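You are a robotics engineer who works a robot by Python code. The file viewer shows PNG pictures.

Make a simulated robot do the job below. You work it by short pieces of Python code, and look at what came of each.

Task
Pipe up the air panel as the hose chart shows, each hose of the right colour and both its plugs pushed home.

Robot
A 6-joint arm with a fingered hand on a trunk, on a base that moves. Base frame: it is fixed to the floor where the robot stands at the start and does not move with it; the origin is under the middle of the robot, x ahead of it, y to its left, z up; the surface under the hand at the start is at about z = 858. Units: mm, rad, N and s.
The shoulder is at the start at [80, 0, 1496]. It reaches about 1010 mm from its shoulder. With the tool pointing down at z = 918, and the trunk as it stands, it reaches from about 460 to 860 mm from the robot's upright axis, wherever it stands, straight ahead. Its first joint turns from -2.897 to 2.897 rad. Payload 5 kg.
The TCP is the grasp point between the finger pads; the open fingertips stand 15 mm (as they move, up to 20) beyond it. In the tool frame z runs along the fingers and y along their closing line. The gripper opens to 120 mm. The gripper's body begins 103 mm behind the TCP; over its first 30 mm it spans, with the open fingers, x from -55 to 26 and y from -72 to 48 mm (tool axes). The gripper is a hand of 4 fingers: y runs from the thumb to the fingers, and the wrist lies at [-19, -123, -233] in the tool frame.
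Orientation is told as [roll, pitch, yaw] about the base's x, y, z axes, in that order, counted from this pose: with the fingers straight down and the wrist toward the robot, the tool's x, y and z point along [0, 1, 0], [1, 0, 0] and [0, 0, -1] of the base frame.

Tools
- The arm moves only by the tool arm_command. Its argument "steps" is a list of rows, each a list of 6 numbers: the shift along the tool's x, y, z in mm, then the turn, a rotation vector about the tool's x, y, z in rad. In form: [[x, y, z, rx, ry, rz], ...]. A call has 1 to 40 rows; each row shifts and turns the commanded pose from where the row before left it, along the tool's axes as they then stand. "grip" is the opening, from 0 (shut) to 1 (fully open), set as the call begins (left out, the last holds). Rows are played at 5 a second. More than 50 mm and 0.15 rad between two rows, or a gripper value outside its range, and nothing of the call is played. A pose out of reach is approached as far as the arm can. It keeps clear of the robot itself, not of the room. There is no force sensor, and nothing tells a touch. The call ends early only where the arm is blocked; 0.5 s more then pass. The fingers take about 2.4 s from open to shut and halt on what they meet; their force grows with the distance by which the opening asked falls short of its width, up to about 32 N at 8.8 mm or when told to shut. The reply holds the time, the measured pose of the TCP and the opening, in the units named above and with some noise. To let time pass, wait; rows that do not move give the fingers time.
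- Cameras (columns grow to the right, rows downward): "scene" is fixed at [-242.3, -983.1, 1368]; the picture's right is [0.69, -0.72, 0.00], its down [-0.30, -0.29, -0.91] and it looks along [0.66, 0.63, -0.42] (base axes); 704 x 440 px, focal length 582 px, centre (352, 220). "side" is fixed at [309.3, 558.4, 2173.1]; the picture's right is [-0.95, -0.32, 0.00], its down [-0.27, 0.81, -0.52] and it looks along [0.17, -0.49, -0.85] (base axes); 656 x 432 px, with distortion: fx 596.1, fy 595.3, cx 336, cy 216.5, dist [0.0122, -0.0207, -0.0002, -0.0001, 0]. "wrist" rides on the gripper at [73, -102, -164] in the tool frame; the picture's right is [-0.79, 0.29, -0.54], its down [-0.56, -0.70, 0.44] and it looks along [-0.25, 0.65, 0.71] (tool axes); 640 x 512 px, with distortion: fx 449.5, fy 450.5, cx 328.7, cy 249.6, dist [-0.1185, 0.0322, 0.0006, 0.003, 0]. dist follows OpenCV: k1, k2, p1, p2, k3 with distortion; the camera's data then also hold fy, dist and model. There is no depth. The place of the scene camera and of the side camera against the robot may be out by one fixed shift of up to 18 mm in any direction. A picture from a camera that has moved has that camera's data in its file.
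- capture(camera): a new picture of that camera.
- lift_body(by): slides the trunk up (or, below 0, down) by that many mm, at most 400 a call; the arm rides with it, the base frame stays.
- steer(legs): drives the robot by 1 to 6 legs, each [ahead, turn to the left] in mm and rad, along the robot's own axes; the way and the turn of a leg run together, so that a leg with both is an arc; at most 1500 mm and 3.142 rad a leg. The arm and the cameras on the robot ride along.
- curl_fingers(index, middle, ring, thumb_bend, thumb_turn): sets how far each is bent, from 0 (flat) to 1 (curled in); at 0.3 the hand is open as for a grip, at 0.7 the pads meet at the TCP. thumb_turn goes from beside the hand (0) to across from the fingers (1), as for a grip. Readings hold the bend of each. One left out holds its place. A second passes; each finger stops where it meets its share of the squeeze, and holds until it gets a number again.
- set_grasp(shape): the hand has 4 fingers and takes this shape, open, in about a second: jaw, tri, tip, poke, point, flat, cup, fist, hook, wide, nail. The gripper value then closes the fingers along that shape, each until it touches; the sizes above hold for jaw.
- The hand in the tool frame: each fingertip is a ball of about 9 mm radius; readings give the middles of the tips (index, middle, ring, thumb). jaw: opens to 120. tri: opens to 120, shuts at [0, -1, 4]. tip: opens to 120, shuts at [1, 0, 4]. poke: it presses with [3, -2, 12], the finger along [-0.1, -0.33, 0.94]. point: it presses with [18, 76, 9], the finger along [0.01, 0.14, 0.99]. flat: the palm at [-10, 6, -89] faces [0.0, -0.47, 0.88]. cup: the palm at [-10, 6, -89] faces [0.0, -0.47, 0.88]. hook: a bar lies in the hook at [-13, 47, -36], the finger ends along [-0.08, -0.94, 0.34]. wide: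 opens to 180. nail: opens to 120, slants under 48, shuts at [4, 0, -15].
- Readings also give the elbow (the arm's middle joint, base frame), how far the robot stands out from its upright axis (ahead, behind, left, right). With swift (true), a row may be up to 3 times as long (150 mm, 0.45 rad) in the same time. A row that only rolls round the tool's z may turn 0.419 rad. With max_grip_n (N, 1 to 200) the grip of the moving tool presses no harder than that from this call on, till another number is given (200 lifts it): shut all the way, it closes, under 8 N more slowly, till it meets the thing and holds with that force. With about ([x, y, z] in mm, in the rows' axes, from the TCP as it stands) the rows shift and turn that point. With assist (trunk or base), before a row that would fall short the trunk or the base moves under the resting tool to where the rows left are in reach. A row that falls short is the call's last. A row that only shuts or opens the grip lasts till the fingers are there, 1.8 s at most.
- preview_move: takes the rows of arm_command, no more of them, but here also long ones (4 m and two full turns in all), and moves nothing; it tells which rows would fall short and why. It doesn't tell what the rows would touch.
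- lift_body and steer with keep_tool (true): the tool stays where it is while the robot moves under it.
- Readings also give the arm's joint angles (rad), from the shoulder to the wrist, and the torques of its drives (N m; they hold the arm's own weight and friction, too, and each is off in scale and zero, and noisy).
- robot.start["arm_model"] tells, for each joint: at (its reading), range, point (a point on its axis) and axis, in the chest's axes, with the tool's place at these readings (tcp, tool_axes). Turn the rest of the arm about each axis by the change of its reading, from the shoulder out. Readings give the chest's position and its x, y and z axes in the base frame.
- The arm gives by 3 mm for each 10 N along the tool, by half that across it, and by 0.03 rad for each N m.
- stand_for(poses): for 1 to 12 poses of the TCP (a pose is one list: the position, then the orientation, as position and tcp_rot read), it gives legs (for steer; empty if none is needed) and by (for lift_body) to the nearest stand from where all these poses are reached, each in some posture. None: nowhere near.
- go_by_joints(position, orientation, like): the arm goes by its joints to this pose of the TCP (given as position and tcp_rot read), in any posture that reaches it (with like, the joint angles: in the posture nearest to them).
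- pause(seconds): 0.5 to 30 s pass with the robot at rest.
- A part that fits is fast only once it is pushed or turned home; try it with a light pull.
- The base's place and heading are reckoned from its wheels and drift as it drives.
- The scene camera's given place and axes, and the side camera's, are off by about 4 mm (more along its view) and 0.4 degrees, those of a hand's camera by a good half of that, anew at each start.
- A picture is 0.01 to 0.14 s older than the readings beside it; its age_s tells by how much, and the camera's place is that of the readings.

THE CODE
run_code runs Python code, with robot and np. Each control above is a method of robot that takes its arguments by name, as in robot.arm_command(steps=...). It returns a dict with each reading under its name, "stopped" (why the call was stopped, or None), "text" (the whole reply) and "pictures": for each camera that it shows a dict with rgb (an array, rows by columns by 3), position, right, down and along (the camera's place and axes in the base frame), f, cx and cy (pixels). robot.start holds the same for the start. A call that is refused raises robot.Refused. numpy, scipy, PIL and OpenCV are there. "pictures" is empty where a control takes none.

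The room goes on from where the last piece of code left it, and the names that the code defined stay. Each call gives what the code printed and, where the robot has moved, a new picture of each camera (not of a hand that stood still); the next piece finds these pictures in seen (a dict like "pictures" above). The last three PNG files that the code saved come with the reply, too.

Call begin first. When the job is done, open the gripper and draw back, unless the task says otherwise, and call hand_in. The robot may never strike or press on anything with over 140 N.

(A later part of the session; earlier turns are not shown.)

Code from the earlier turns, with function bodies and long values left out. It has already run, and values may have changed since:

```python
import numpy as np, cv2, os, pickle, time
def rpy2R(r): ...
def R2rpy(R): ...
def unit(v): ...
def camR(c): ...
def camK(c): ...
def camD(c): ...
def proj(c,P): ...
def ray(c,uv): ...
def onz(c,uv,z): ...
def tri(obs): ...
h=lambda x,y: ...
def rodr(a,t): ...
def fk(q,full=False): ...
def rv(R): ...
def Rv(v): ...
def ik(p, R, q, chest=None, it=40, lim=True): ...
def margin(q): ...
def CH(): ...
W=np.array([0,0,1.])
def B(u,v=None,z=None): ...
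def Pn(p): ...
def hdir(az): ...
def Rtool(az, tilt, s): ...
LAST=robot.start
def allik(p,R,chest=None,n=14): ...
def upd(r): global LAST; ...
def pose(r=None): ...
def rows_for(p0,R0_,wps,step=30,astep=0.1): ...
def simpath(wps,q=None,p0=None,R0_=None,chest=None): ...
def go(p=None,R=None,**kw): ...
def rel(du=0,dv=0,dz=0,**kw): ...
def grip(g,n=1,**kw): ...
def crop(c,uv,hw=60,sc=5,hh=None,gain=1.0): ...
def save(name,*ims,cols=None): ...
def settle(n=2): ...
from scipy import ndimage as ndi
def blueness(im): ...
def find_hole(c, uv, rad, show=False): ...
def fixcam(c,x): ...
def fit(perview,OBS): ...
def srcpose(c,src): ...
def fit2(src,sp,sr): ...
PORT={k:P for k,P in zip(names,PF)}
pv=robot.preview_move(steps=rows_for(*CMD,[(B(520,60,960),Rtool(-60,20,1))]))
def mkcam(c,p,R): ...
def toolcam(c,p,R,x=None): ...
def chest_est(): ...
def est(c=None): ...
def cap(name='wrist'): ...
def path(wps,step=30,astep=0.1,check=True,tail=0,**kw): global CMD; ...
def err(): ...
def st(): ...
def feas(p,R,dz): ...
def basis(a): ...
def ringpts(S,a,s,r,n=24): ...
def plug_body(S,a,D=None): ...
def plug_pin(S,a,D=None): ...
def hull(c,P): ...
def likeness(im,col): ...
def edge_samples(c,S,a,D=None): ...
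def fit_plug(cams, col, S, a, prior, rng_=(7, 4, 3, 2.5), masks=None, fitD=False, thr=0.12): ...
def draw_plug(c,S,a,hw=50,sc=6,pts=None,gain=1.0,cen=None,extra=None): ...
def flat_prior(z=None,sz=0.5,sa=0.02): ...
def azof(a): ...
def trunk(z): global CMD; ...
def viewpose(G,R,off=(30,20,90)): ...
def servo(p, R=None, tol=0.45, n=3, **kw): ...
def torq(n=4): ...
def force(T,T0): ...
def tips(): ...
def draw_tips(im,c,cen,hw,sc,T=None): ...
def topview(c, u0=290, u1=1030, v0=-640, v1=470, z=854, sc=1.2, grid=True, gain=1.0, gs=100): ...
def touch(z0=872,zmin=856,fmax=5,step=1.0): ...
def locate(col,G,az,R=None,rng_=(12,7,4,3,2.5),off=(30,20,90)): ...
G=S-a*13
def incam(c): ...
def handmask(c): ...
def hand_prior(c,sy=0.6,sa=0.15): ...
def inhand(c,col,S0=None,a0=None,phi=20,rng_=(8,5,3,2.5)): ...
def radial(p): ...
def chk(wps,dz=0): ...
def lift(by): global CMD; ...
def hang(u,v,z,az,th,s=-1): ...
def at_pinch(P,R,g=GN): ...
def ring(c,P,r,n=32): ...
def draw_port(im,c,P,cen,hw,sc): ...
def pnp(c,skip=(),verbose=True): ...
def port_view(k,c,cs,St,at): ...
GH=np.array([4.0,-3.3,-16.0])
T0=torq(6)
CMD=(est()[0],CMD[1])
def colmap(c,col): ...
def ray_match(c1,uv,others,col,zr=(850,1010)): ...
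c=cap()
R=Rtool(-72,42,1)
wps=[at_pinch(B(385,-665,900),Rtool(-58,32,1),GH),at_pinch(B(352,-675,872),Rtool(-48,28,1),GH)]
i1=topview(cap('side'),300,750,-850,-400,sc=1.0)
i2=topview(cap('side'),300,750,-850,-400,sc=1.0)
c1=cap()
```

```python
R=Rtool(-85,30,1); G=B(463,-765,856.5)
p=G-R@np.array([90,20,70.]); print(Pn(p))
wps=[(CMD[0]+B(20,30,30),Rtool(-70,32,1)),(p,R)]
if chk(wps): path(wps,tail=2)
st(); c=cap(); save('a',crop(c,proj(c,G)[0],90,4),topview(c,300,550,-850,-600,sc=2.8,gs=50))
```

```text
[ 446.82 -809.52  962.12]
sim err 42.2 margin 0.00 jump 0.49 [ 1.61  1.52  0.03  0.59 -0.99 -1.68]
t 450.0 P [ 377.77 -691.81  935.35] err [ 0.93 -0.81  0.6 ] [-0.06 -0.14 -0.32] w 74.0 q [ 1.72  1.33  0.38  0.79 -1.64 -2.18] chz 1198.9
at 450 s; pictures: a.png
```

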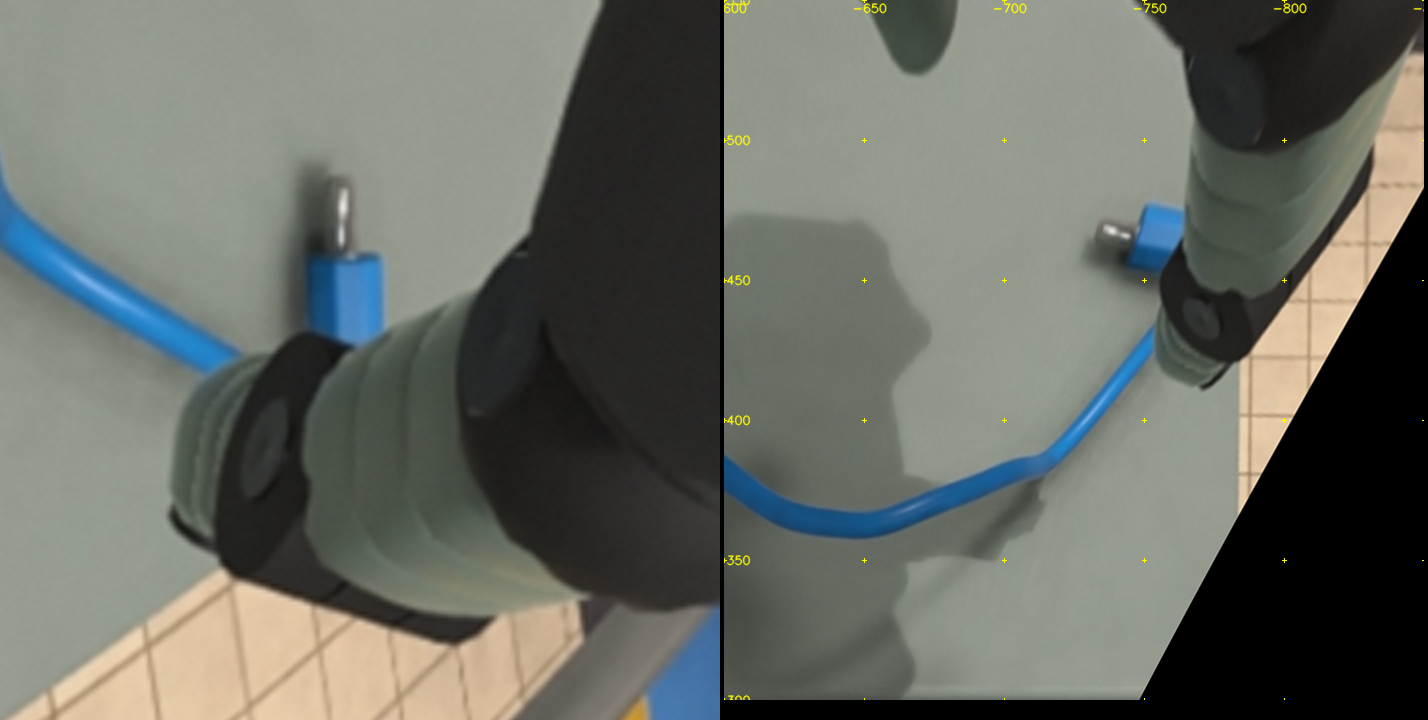

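```python
cd=cap('side'); m=colmap(c,'blue')
for y in (150,190,220,250,280,310,340,365):
    xs=np.arange(140,240); x=(m[y,xs]*xs).sum()/m[y,xs].sum()
    P,s_=ray_match(c,(x,y),[c1,cd],'blue',zr=(850,960)); P2,s2_=ray_match(c,(x,y),[cd],'blue',zr=(850,960)); print(y,round(x),Pn(P),round(s_,2),Pn(P2),round(s2_,2))
```

```text
150 193 [ 323.81 -608.72  925.  ] 0.19 [ 330.55 -606.11  918.  ] 0.3
190 176 [ 328.16 -620.27  908.5 ] 0.17 [ 332.12 -619.17  904.  ] 0.23
220 165 [ 324.25 -631.66  904.5 ] 0.14 [ 334.17 -629.76  892.5 ] 0.2
250 165 [ 331.83 -642.56  892.5 ] 0.27 [ 336.7 -642.1  886.5] 0.37
280 169 [ 338.99 -655.41  884.  ] 0.08 [ 366.64 -655.66  850.  ] 0.22
310 182 [ 332.41 -668.41  898.  ] 0.0 [ 373. -673.  850.] 0.0
340 196 [ 347.78 -684.34  886.5 ] 0.0 [ 347.78 -684.34  886.5 ] 0.0
365 208 [ 356.08 -698.29  883.  ] 0.04 [ 354.71 -697.89  884.5 ] 0.08
at 450 s; pictures: none, as the robot has not moved
```

```python
grip(0.3)
R=Rtool(-80,30,1)
wps=[at_pinch(B(385,-660,975),R,GH)]
if chk(wps): path(wps,tail=2)
c4=cap(); m=colmap(c,'blue')
for y in (190,220,250,280,310,340,365,380):
    xs=np.arange(140,240); x=(m[y,xs]*xs).sum()/m[y,xs].sum()
    P,s_=ray_match(c,(x,y),[c4],'blue',zr=(850,960)); o,d=ray(c,(x,y)); zs=np.arange(850,960,.5); PP=o+np.outer((zs-o[2])/d[2],d); q=proj(c4,PP); v=ndi.map_coordinates(colmap(c4,'blue'),[q[:,1],q[:,0]],order=1)
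    print(y,round(x),Pn((PP*v[:,None]).sum(0)/max(v.sum(),1e-6)),(v>0.5).sum()/2)
```

```text
sim err 0.0 margin 0.31 jump 0.30 [ 1.64  0.96  1.28  0.59 -1.63 -1.42]
190 176 [ 321.71 -622.07  915.85] 25.0
220 165 [ 326.84 -631.17  901.37] 28.5
250 165 [ 322.25 -643.45  904.3 ] 8.0
280 169 [ 327.96 -655.3   897.56] 7.5
310 182 [ 335.49 -668.76  894.36] 7.5
340 196 [ 346.16 -684.    888.34] 7.5
365 208 [ 359.82 -699.4   878.9 ] 7.5
380 216 [ 376.7  -712.52  864.78] 8.0
at 454 s; pictures: scene, wrist, side
```

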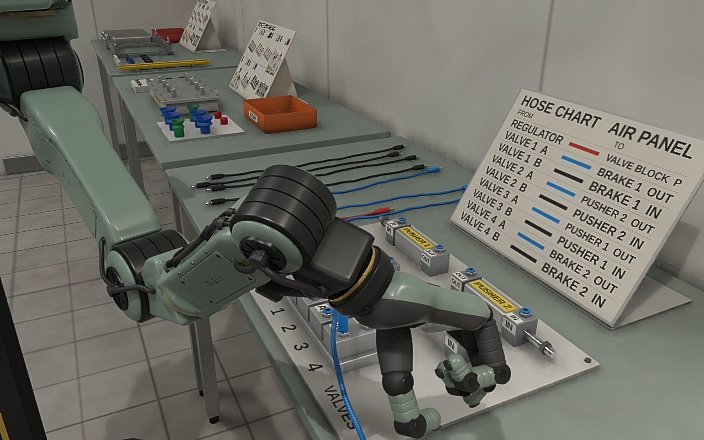

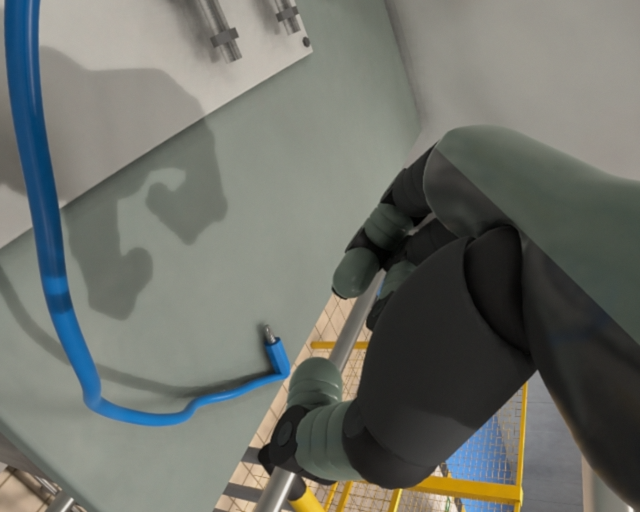

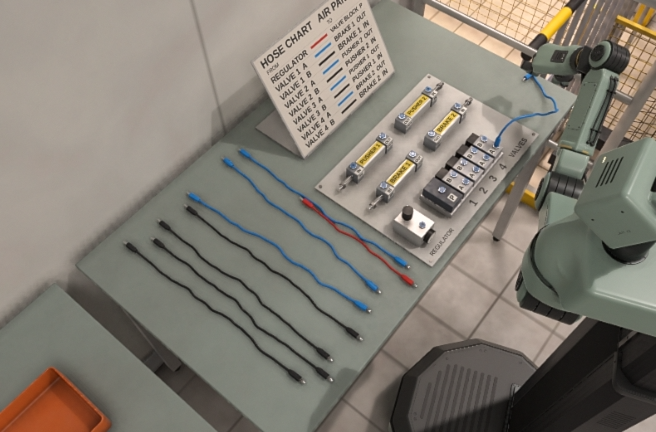

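```python
Ph=B(346,-684,887.5); R=Rtool(-66,32,1)
wps=[at_pinch(Ph+[0,0,45],R,GH),at_pinch(Ph,R,GH)]
if chk(wps): path(wps[:1]); print(servo(wps[1][0],R,tol=1,step=12))
c1=cap(); grip(0,max_grip_n=10); settle(2); c2=cap(); print(LAST['gripper_width'])
wps=[at_pinch(B(380,-680,960),Rtool(-75,35,1),GH),at_pinch(B(440,-650,1070),Rtool(-75,35,1),GH)]
if chk(wps): path(wps,step=10,tail=8)
save('a',crop(c1,(325,330),60,3),crop(c2,(325,330),60,3))
```

```text
sim err 0.0 margin 0.38 jump 0.13 [ 1.74  0.95  0.99  0.75 -1.57 -1.85]
[-0.11  0.35  0.22]
0.2
sim err 0.0 margin 0.33 jump 0.09 [ 1.57  1.1   1.26  0.6  -1.67 -1.41]
at 465 s; pictures: scene, wrist, side, a.png
```

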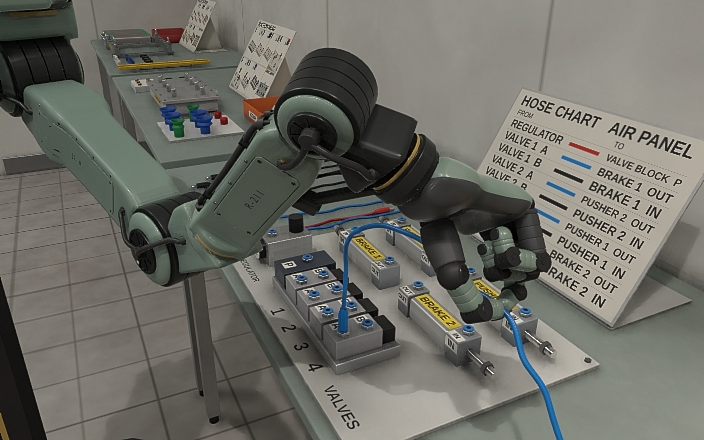

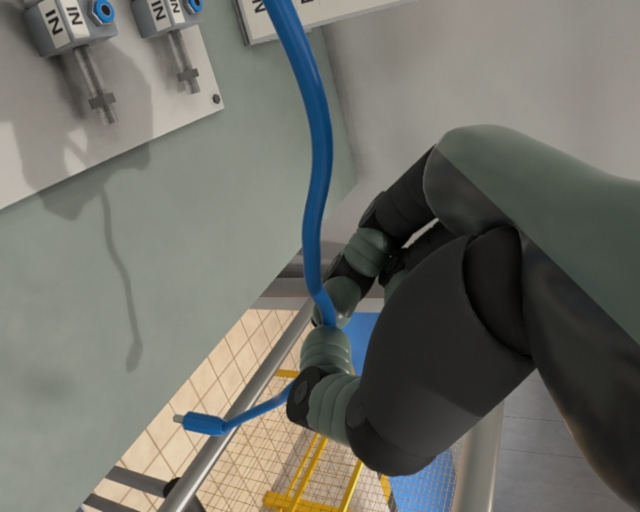

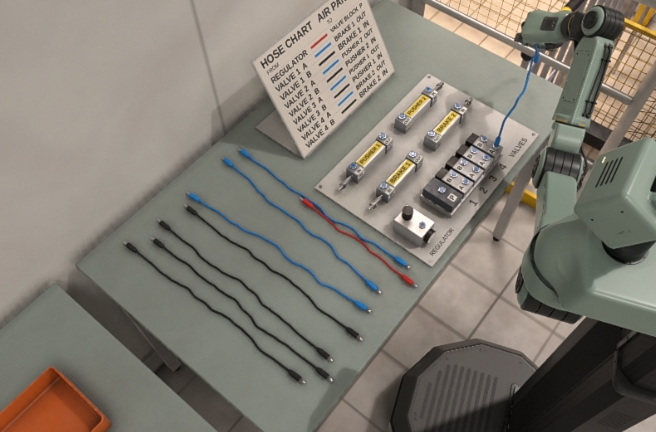

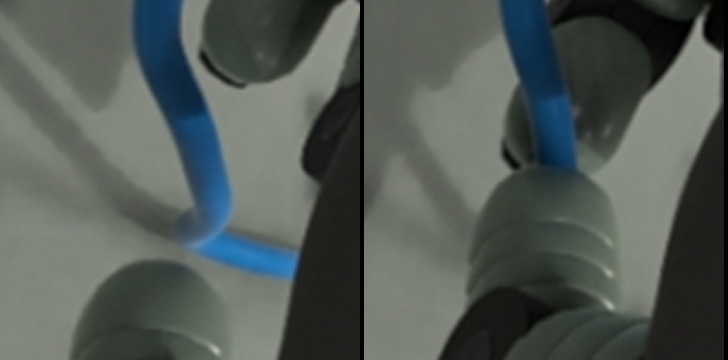

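```python
wps=[at_pinch(B(450,-540,1060),Rtool(-72,35,1),GH)]
if chk(wps): path(wps,step=8,tail=12)
c=cap(); cs=cap('scene'); cd=cap('side')
save('a',crop(c,(205,420),50,4))
```

```text
sim err 0.0 margin 0.14 jump 0.12 [ 1.49  0.91  1.69  0.61 -1.86 -1.26]
at 470 s; pictures: scene, wrist, side, a.png
```

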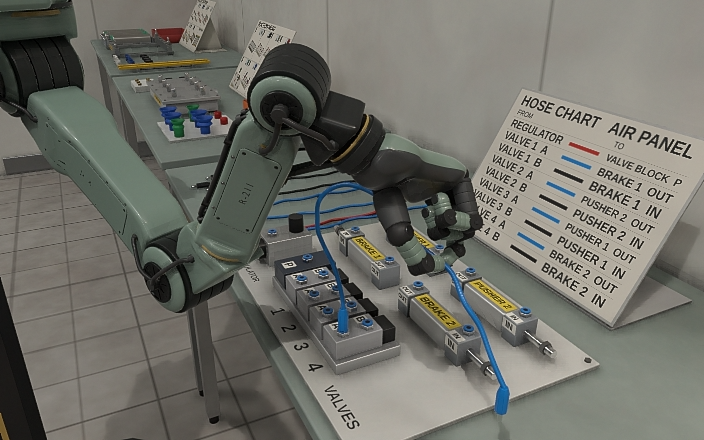

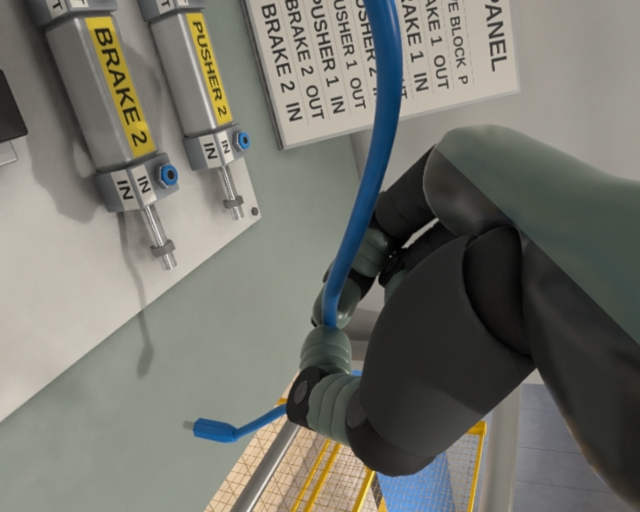

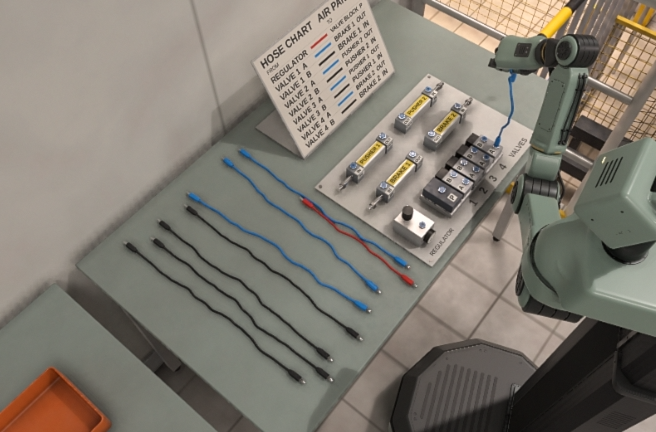

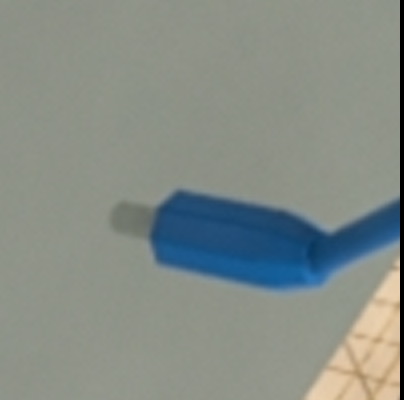

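```python
def vert_prior(S,a): return a[:2]/0.03
def dangle(S0,col='blue',rng_=(8,5,3,2.5)):
    c=pnp(cap(),verbose=False); cs=cap('scene')
    S,a,inf=fit_plug([c,cs],col,S0,-W,vert_prior,rng_=rng_); print('dangle',Pn(S),Pn(a),inf['n'],inf['of'],inf['rms'])
    return S,a,[draw_plug(c,S,a,40,4,inf['pts'][0]),draw_plug(cs,S,a,26,6.15,inf['pts'][1])],c,cs
S0,e=tri([(c,(195,428)),(cs,(501,411))]); print(Pn(S0),e)
S,a,ims,c,cs=dangle(S0)
off=S-est()[0]; print(Pn(off))
k='B2OUT'
trunk(1330)
R=Rtool(-42,35,1); Rz=Rv(np.radians(30)*W); tgt=PORT[k]+[0,0,14+45]
wps=[(CMD[0]+[0,0,45],CMD[1]),(tgt-Rz@off,R)]
if chk(wps): path(wps,step=10,astep=0.04,tail=15)
S,a,ims2,c,cs=dangle(tgt,rng_=(16,10,5,3,2.5)); save('a',*ims,*ims2)
```

```text
[ 468.59 -644.87  921.91] [0.9, 0.9]
dangle [ 468.68 -644.57  924.68] [ 0.01 -0.01 -1.  ] 86 86 0.56
[  10.87  -93.38 -125.62]
sim err 20.0 margin 0.00 jump 0.07 [ 1.26  0.52  2.22  0.87 -2.01 -1.27]
dangle [ 573.66 -345.36  950.29] [-0.  0. -1.] 16 93 0.48
at 474 s; pictures: scene, wrist, side, a.png
```

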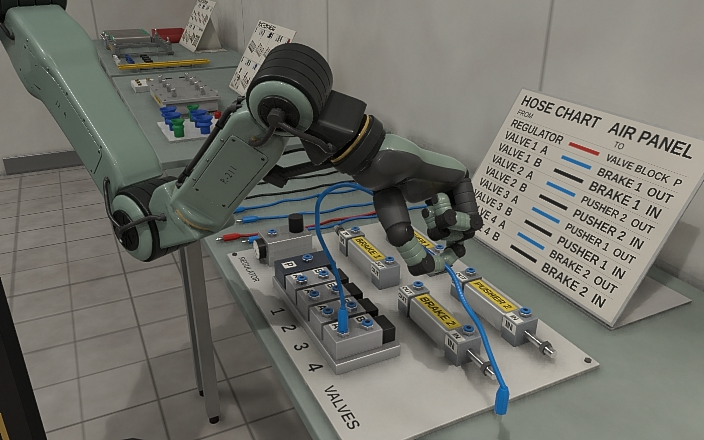

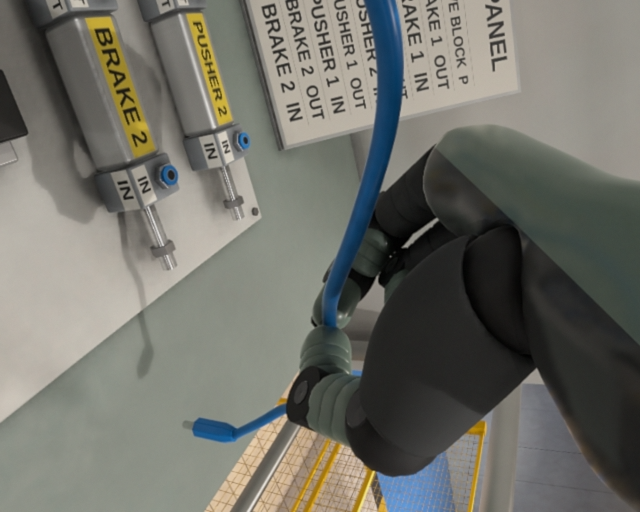

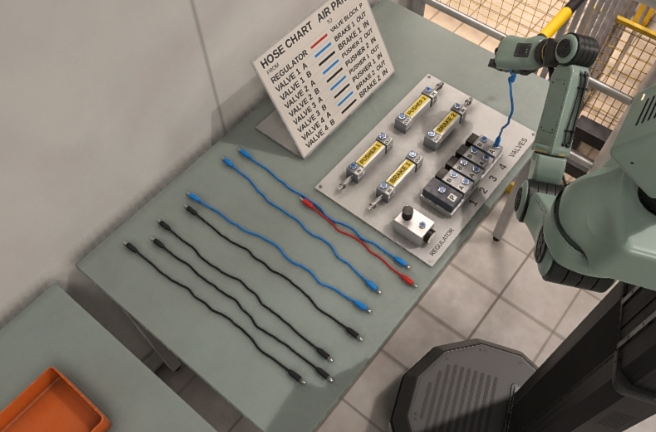

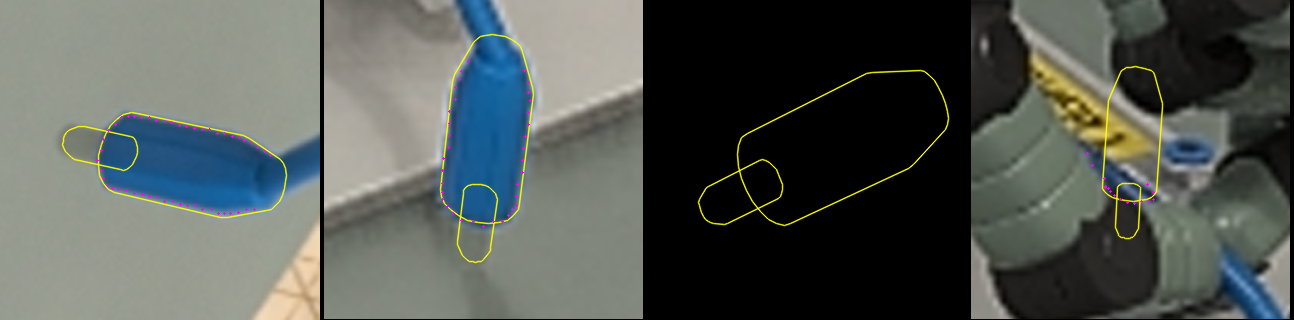

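```python
trunk(1490)
R=Rtool(-50,35,1); Rz=Rv(np.radians(22)*W); tgt=PORT[k]+[0,0,14+45]
wps=[(CMD[0]+[0,0,45],CMD[1]),(tgt-Rz@off,R)]
assert chk(wps)
path(wps,step=10,astep=0.04,tail=15)
c=cap(); cs=cap('scene')
save('a',draw_plug(c,tgt,-W,70,3),draw_plug(cs,tgt,-W,42,5))
```

```text
sim err 0.0 margin 0.35 jump 0.08 [ 1.19  0.18  2.13  0.63 -1.65 -1.48]
at 489 s; pictures: scene, wrist, side, a.png
```

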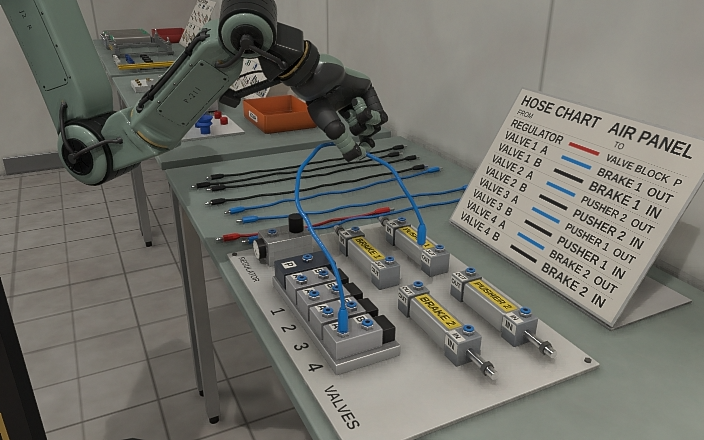

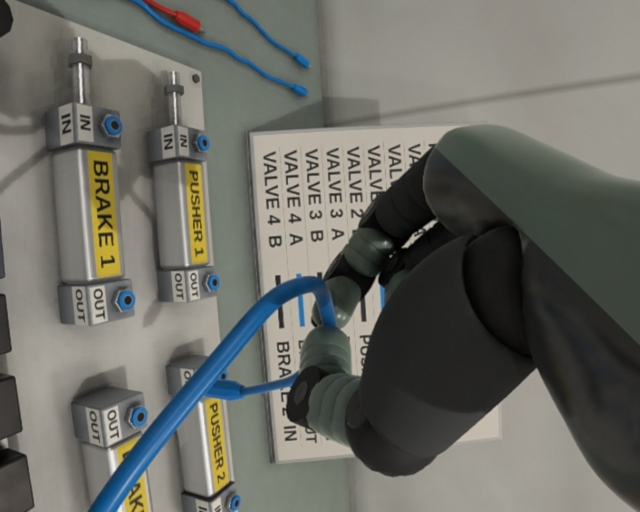

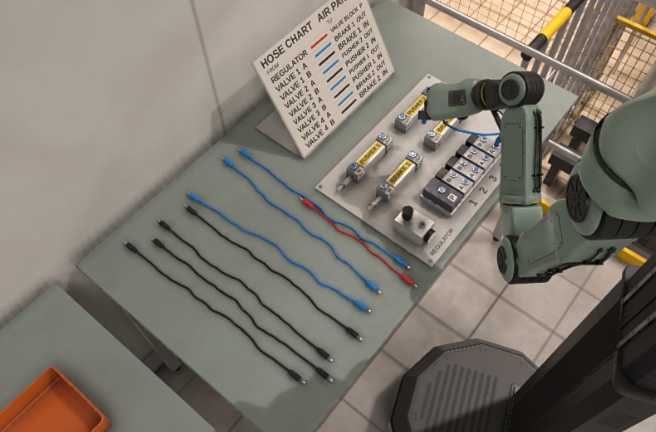

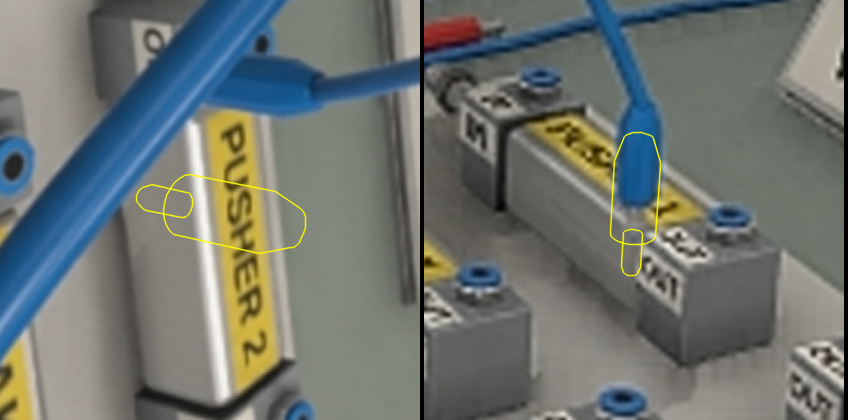

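```python
Pr,e=tri([(c,(243,392)),(cs,(423,224))]); S=Pr-W*32; print(Pn(S-PORT[k]),e)
off=S-est()[0]
R=Rtool(-68,35,1); Rz=Rv(np.radians(-18)*W); tgt=PORT[k]+[0,0,14+22]
go(tgt-Rz@off+(CMD[0]-est()[0]),R,step=6,astep=0.03,tail=15)
S,a,ims,c,cs=dangle(tgt,rng_=(14,10,5,3,2.5)); print(Pn(S-PORT[k])); save('a',*ims)
```

```text
[18.88 23.84 56.05] [0.3, 0.3]
dangle [ 553.87 -352.11  943.54] [ 0.01  0.01 -1.  ] 72 79 0.46
[ 5.1   2.79 37.66]
at 495 s; pictures: scene, wrist, side, a.png
```

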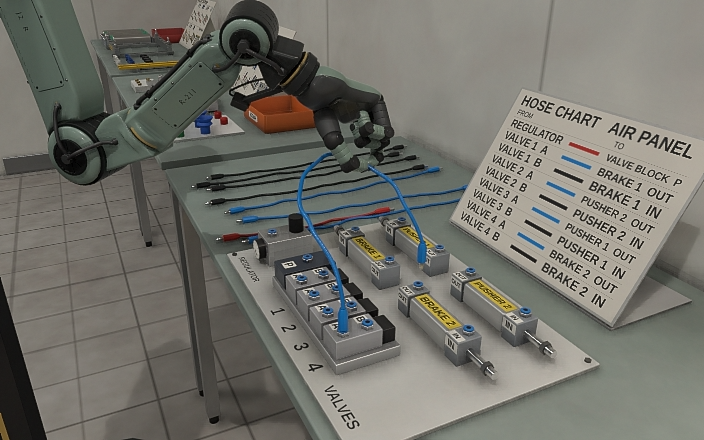

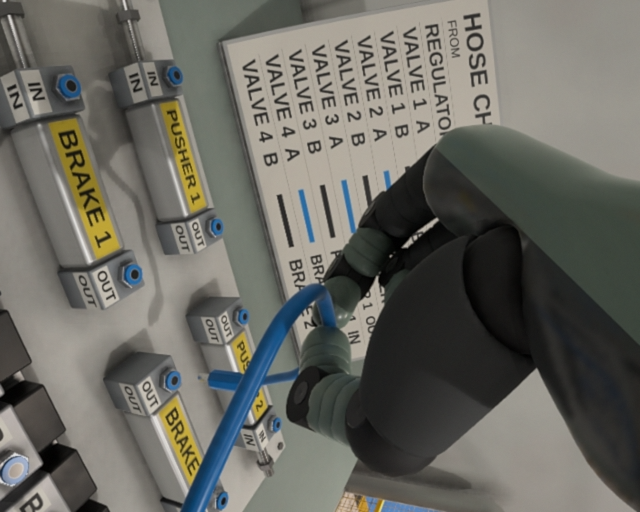

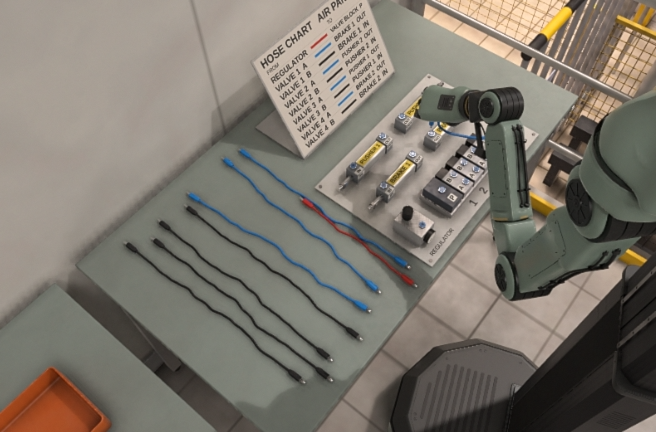

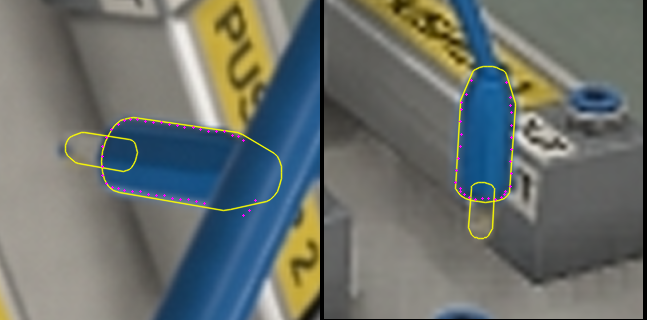

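```python
for i in range(4):
    tgt=PORT[k]+[0,0,19]; d=tgt-S
    if np.linalg.norm(d[:2])<0.6 and abs(d[2])<1.5: break
    go(CMD[0]+d,step=4,check=False,tail=10)
    S,a,ims,c,cs=dangle(tgt,rng_=(5,3,2.5)); print(Pn(S-PORT[k]))
for i in range(3):
    rel(dz=-5,step=1.5,check=False,tail=4)
    c=cap(); cs=cap('scene'); ims+=[crop(c,proj(c,PORT[k]+[0,0,18])[0],40,4),crop(cs,proj(cs,PORT[k]+[0,0,18])[0],26,6.15)]
save('a',*ims,cols=4)
```

```text
dangle [ 547.51 -354.88  922.95] [ 0.01 -0.   -1.  ] 79 79 0.48
[-1.25  0.02 17.07]
dangle [ 549.55 -354.95  925.46] [ 0.01 -0.01 -1.  ] 79 79 0.47
[ 0.78 -0.05 19.58]
dangle [ 548.8  -354.72  923.91] [ 0.01 -0.01 -1.  ] 79 79 0.47
[ 0.04  0.19 18.03]
at 508 s; pictures: scene, wrist, side, a.png
```

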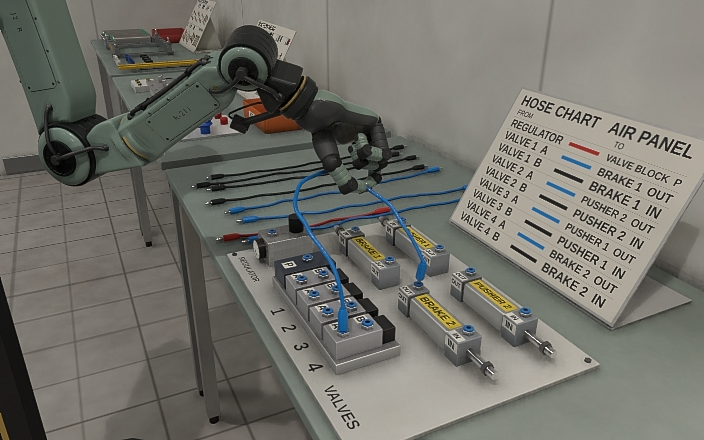

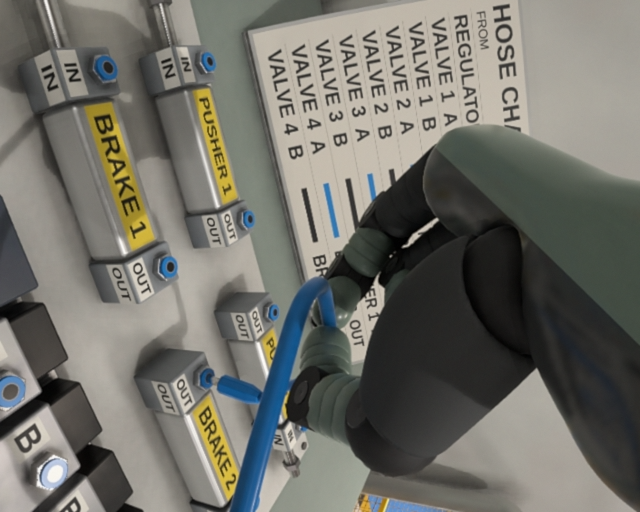

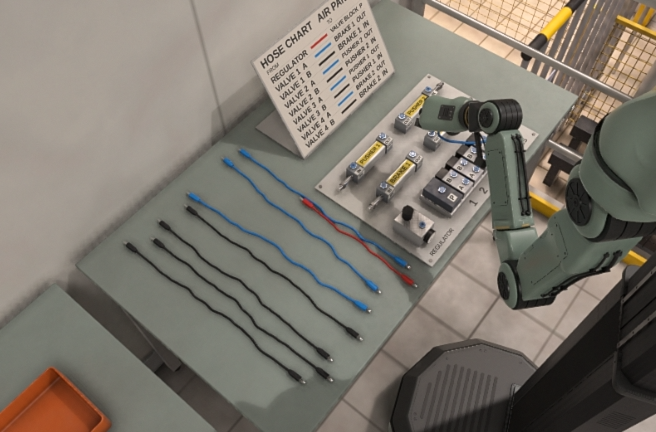

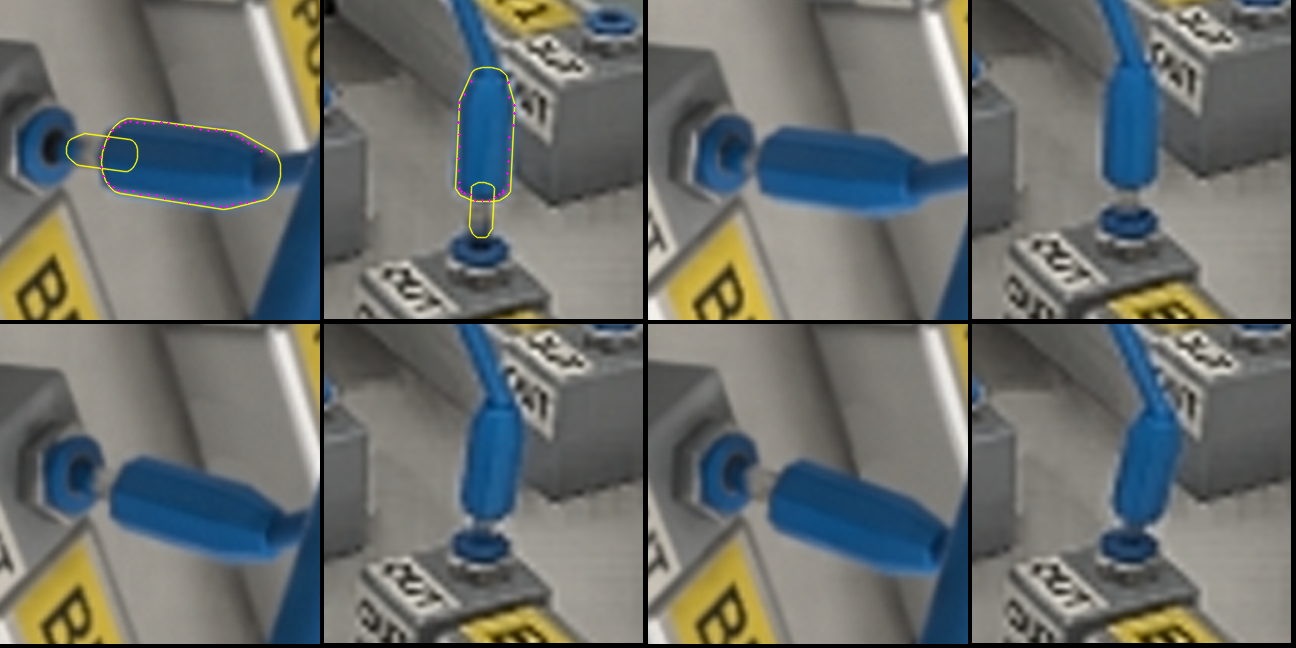

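```python
rel(dz=60,step=6,tail=4)
for P in (B(480,-760,860),B(480,-720,860),B(520,-700,860),B(440,-740,860)):
    s_=''
    for az in (-40,-20,0,20,40,60):
        best=None
        for dz in (-200,-300,-380):
            R=Rtool(az,28,-1); f=feas(at_pinch(P,R)[0],R,dz)
            if f is not None and (best is None or margin(f[0])>best[1]): best=(dz,round(margin(f[0]),2))
        s_+=' %d:%s'%(az,best and (best[0],float(best[1])))
    print(Pn(P)[:2],s_)
```

```text
[ 480. -760.]  -40:(-380, 0.62) -20:(-380, 0.78) 0:(-380, 0.68) 20:None 40:None 60:None
[ 480. -720.]  -40:(-300, 0.78) -20:(-300, 0.88) 0:(-300, 0.89) 20:(-380, 0.72) 40:None 60:None
[ 520. -700.]  -40:(-300, 0.76) -20:(-300, 0.87) 0:(-300, 0.89) 20:(-380, 0.76) 40:None 60:None
[ 440. -740.]  -40:(-300, 0.79) -20:(-300, 0.89) 0:(-300, 0.86) 20:(-380, 0.66) 40:None 60:None
at 511 s; pictures: scene, wrist, side
```

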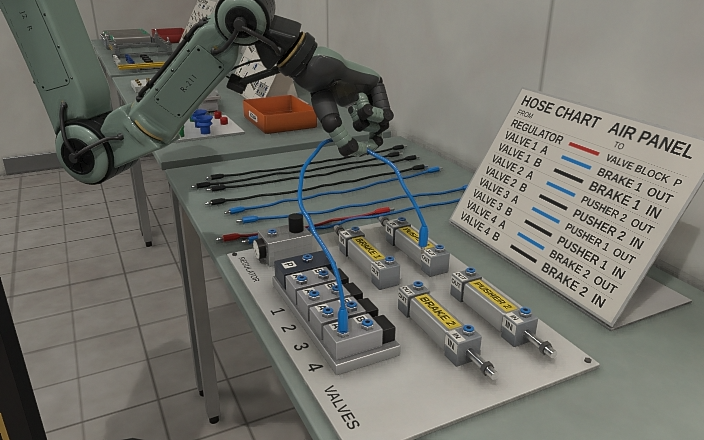

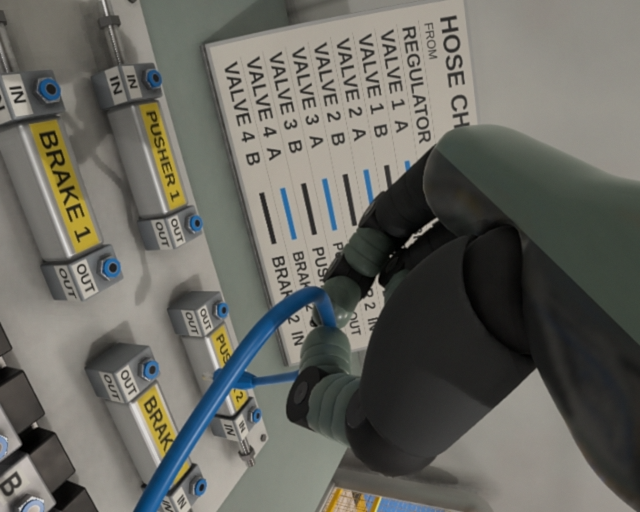

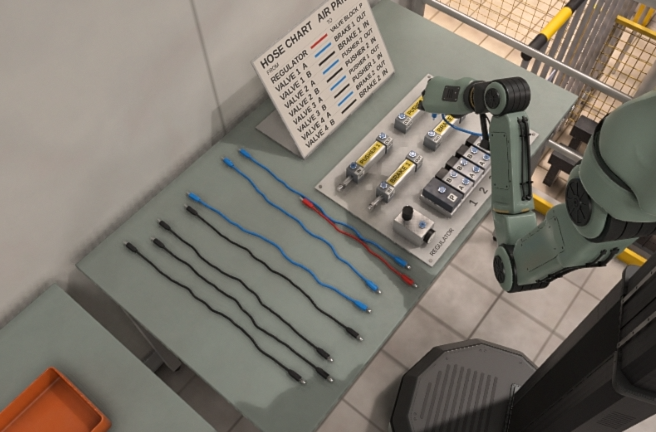

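```python
T=PORT['4A']+[0,0,32]; d=unit(hdir(-62)*0.7+W*0.7); R=Rtool(-62,45,1)
wps=[at_pinch(B(470,-480,1150),Rtool(-65,40,1),GH),at_pinch(T+d*325,R,GH)]
assert chk(wps+[at_pinch(T+d*500,R,GH)])
path(wps,step=12,tail=3)
grip(0,max_grip_n=2); settle(2); T0=torq(5); print(LAST['gripper_width']); ims=[]
for L in (345,360,375,390,410):
    go(*at_pinch(T+d*L,R,GH),step=4,check=False); f=force(torq(4),T0); print(L,f,LAST['gripper_width'],*tips())
    ims.append(crop(cap(),(290,380),110,1.5))
    if np.linalg.norm(f)>9: break
save('a',*ims)
```

```text
sim err 121.6 margin 0.22 jump 0.25 [ 1.51  1.43  0.26  0.77 -1.1  -2.05]
Traceback (most recent call last):
  File "code59", line 4, in <module>
    assert chk(wps+[at_pinch(T+d*500,R,GH)])
           ~~~^^^^^^^^^^^^^^^^^^^^^^^^^^^^^^
AssertionError
at 511 s; pictures: none, as the robot has not moved
```

```python
d=unit(hdir(-62)*0.5+W*0.866); R=Rtool(-68,58,1)
wps=[at_pinch(B(470,-460,1160),Rtool(-68,45,1),GH),at_pinch(T+d*325,R,GH)]
assert chk(wps+[at_pinch(T+d*505,R,GH)])
path(wps,step=12,tail=3)
grip(0,max_grip_n=2); settle(2); T0=torq(5); print(LAST['gripper_width']); ims=[]
for L in (345,360,375,390,410):
    go(*at_pinch(T+d*L,R,GH),step=4,check=False); f=force(torq(4),T0); print(L,f,LAST['gripper_width'],*tips())
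    ims.append(crop(cap(),(290,380),110,1.5))
    if np.linalg.norm(f)>9: break
save('a',*ims)
```

```text
sim err 0.0 margin 0.39 jump 0.07 [ 1.49  0.97  1.44  0.62 -1.42 -1.65]
0.2
345 [ 0.17  0.26 -0.54] 0.2 [  5.8   6.6 -14.1] [  2.8 -13.  -16.5]
360 [-1.47  3.08 -6.42] 0.2 [  5.8   6.6 -14.1] [  2.8 -13.  -16.5]
375 [ 0.32  0.05 -0.12] 0.2 [  6.6   4.  -14.2] [  3.1 -10.8 -15.8]
390 [-0.14  0.63  0.3 ] 0.2 [  6.6   4.  -14.2] [  3.1 -10.8 -15.8]
410 [0.11 0.56 0.17] 0.2 [  6.6   4.  -14.2] [  3.1 -10.8 -15.8]
at 537 s; pictures: scene, wrist, side, a.png
```

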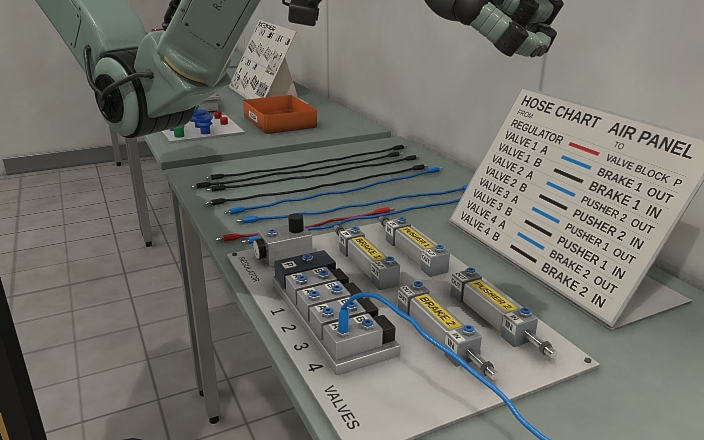

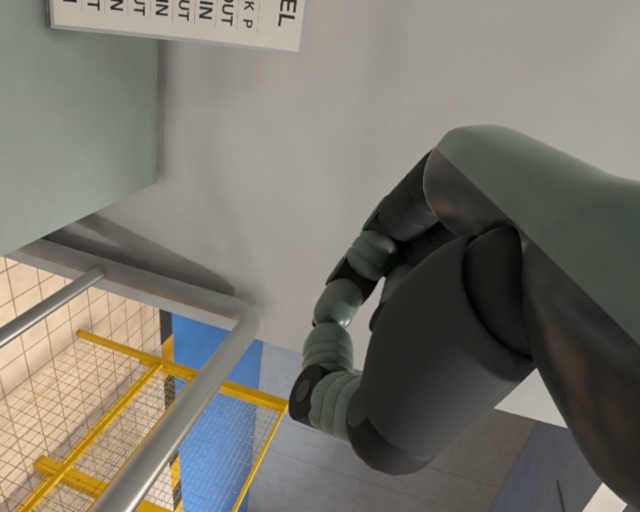

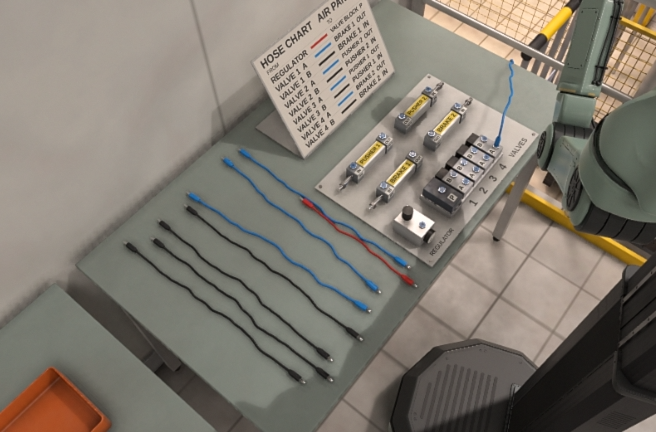

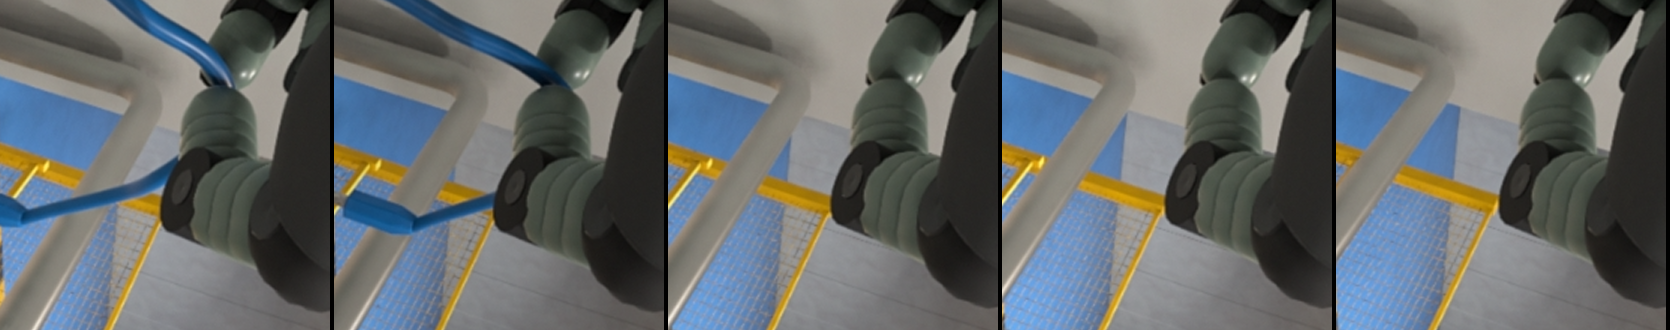

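```python
lib15 = r'''
def hose3d(cA,cBs,col,roi=None,zr=(850,1100),step=8):
    m=colmap(cA,col)>0.45
    dt=ndi.distance_transform_edt(m); rid=(dt>=ndi.maximum_filter(dt,3)-0.3)&(dt>1.2)
    yy,xx=np.nonzero(rid); keep=[]
    for x,y in zip(xx,yy):
        if all((x-a)**2+(y-b)**2>step*step for a,b in keep): keep.append((x,y))
    maps=[colmap(c,col) for c in cBs]; out=[]
    for uv in keep:
        o,d=ray(cA,uv)
        if d[2]>-0.05: continue
        zs=np.arange(zr[0],zr[1],0.5); PP=o+np.outer((zs-o[2])/d[2],d); v=np.ones(len(zs))*((PP-o)@d>30)
        if roi is not None:
            Q=Pn(PP); v*=(Q[:,0]>roi[0])&(Q[:,0]<roi[1])&(Q[:,1]>roi[2])&(Q[:,1]<roi[3])
        for c,mp in zip(cBs,maps):
            q=proj(c,PP); v*=ndi.map_coordinates(mp,[q[:,1],q[:,0]],order=1)
        lab,n=ndi.label(v>0.4)
        if n!=1: continue
        i=np.nonzero(lab==1)[0]; L=np.linalg.norm(PP[i[0]]-PP[i[-1]])
        if L<22: out.append(np.r_[Pn((PP[i]*v[i,None]).sum(0)/v[i].sum()),L])
    return np.array(out)
'''
open('lib15.py','w').write(lib15); exec(lib15)
grip(0.3,max_grip_n=200)
go(*at_pinch(B(480,-560,1120),Rtool(-80,20,1),GH))
trunk(1250)
wps=[at_pinch(B(500,-620,1040),Rtool(20,10,-1),GH),at_pinch(B(480,-650,1000),Rtool(-35,25,-1),GH)]
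assert chk(wps); path(wps,tail=2); cA=cap()
wps=[at_pinch(B(450,-680,975),Rtool(-20,25,-1),GH)]
assert chk(wps); path(wps,tail=2); cB=cap()
H=hose3d(cA,[cB],'blue',roi=(380,650,-800,-500),zr=(850,980),step=12); print(H[np.argsort(-H[:,1])])
save('a',cA['rgb'])
```

```text
sim err 0.0 margin 0.16 jump 0.11 [ 1.28  0.89  1.29 -0.48 -1.56  1.24]
sim err 0.0 margin 0.49 jump 0.10 [ 1.41  0.85  1.29 -0.24 -1.41  0.95]
Traceback (most recent call last):
  File "code61", line 32, in <module>
    H=hose3d(cA,[cB],'blue',roi=(380,650,-800,-500),zr=(850,980),step=12); print(H[np.argsort(-H[:,1])])
                                                                                               ~^^^^^
IndexError: too many indices for array: array is 1-dimensional, but 2 were indexed
at 552 s; pictures: scene, wrist, side
```

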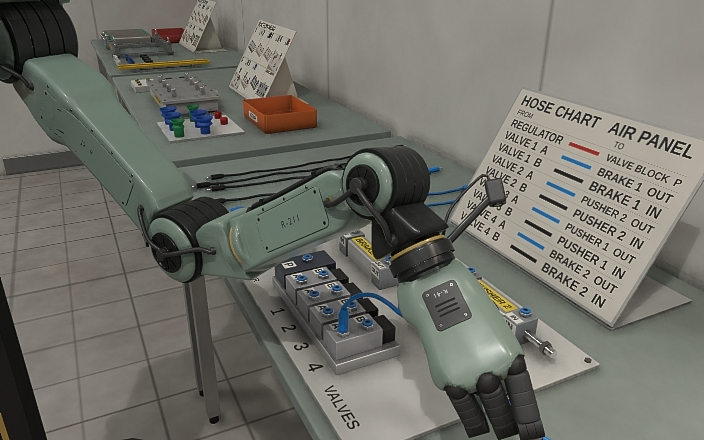

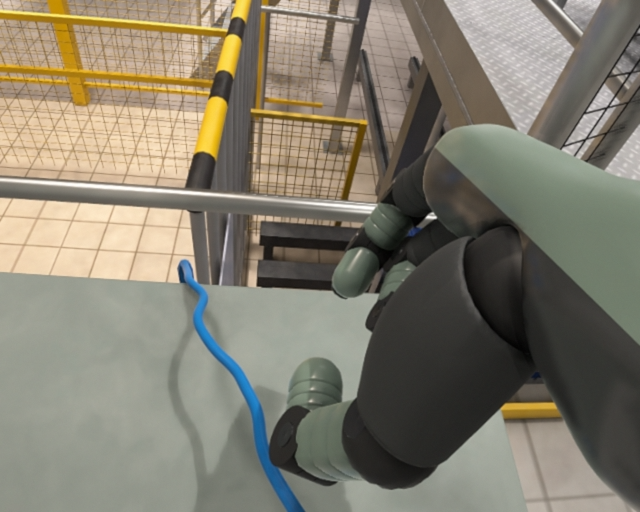

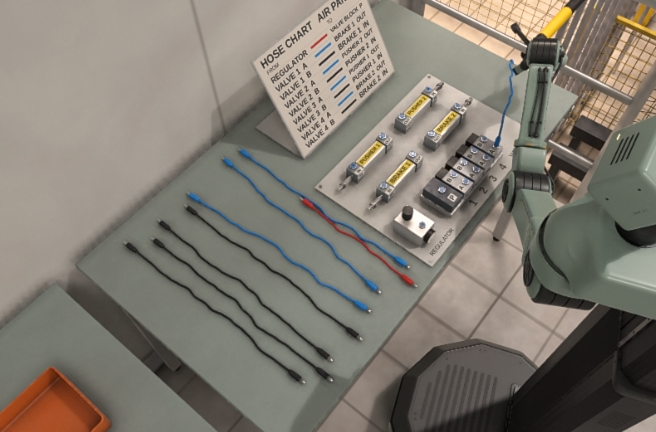

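```python
wps=[at_pinch(B(410,-660,985),Rtool(-35,25,-1),GH)]
assert chk(wps); path(wps,tail=2); cC=cap()
H=hose3d(cA,[cC],'blue',roi=(380,650,-800,-500),zr=(850,980),step=12); print(H[np.argsort(-H[:,1])] if len(H) else H)
H=hose3d(cB,[cC],'blue',roi=(380,650,-800,-500),zr=(850,980),step=12); print(H[np.argsort(-H[:,1])] if len(H) else H)
```

```text
sim err 0.0 margin 0.43 jump 0.07 [ 1.38  0.8   1.43 -0.42 -1.57  1.15]
[]
[]
at 553 s; pictures: scene, wrist, side
```

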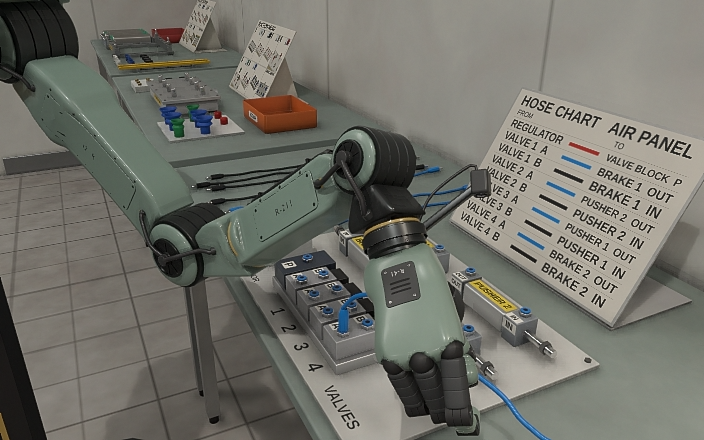

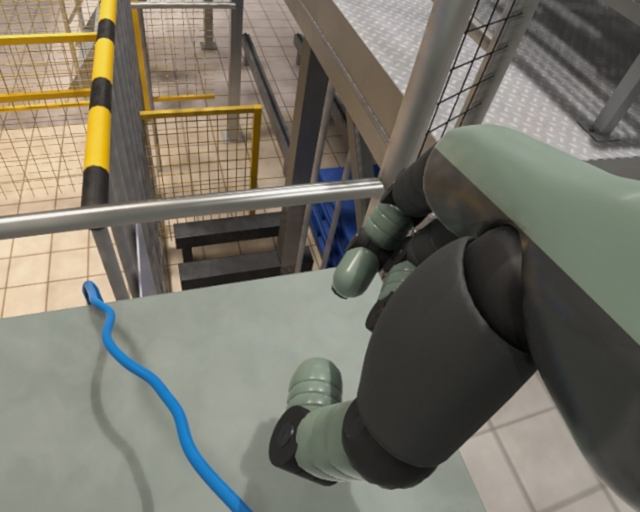

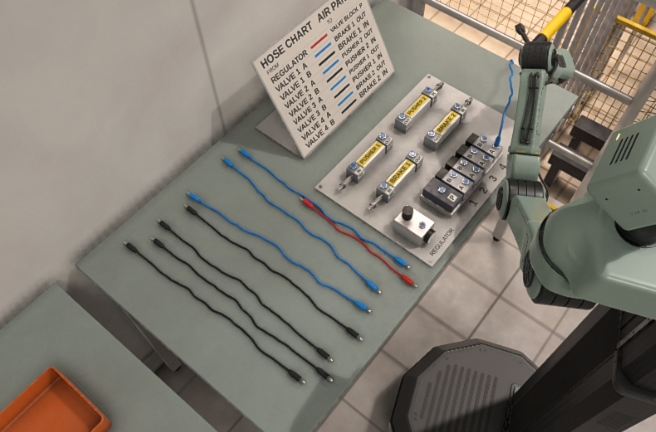

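```python
lib15=lib15.replace("if L<22:","if L<55:"); open('lib15.py','w').write(lib15); exec(lib15)
H=hose3d(cA,[cC],'blue',roi=(380,650,-800,-500),zr=(835,990),step=14); print(H[np.argsort(-H[:,1])] if len(H) else H)
```

```text
[[ 483.72 -675.45  918.56   23.32]
 [ 487.84 -684.5   914.45   23.49]
 [ 493.54 -693.75  909.86   30.98]
 [ 500.03 -701.41  906.34   32.3 ]
 [ 506.76 -709.53  905.     28.02]
 [ 512.75 -719.82  899.95   26.  ]
 [ 517.37 -733.56  892.02   23.43]
 [ 517.18 -755.77  877.46   26.31]
 [ 524.27 -772.83  866.77   38.84]
 [ 534.05 -792.4   850.19   27.02]]
at 553 s; pictures: none, as the robot has not moved
```

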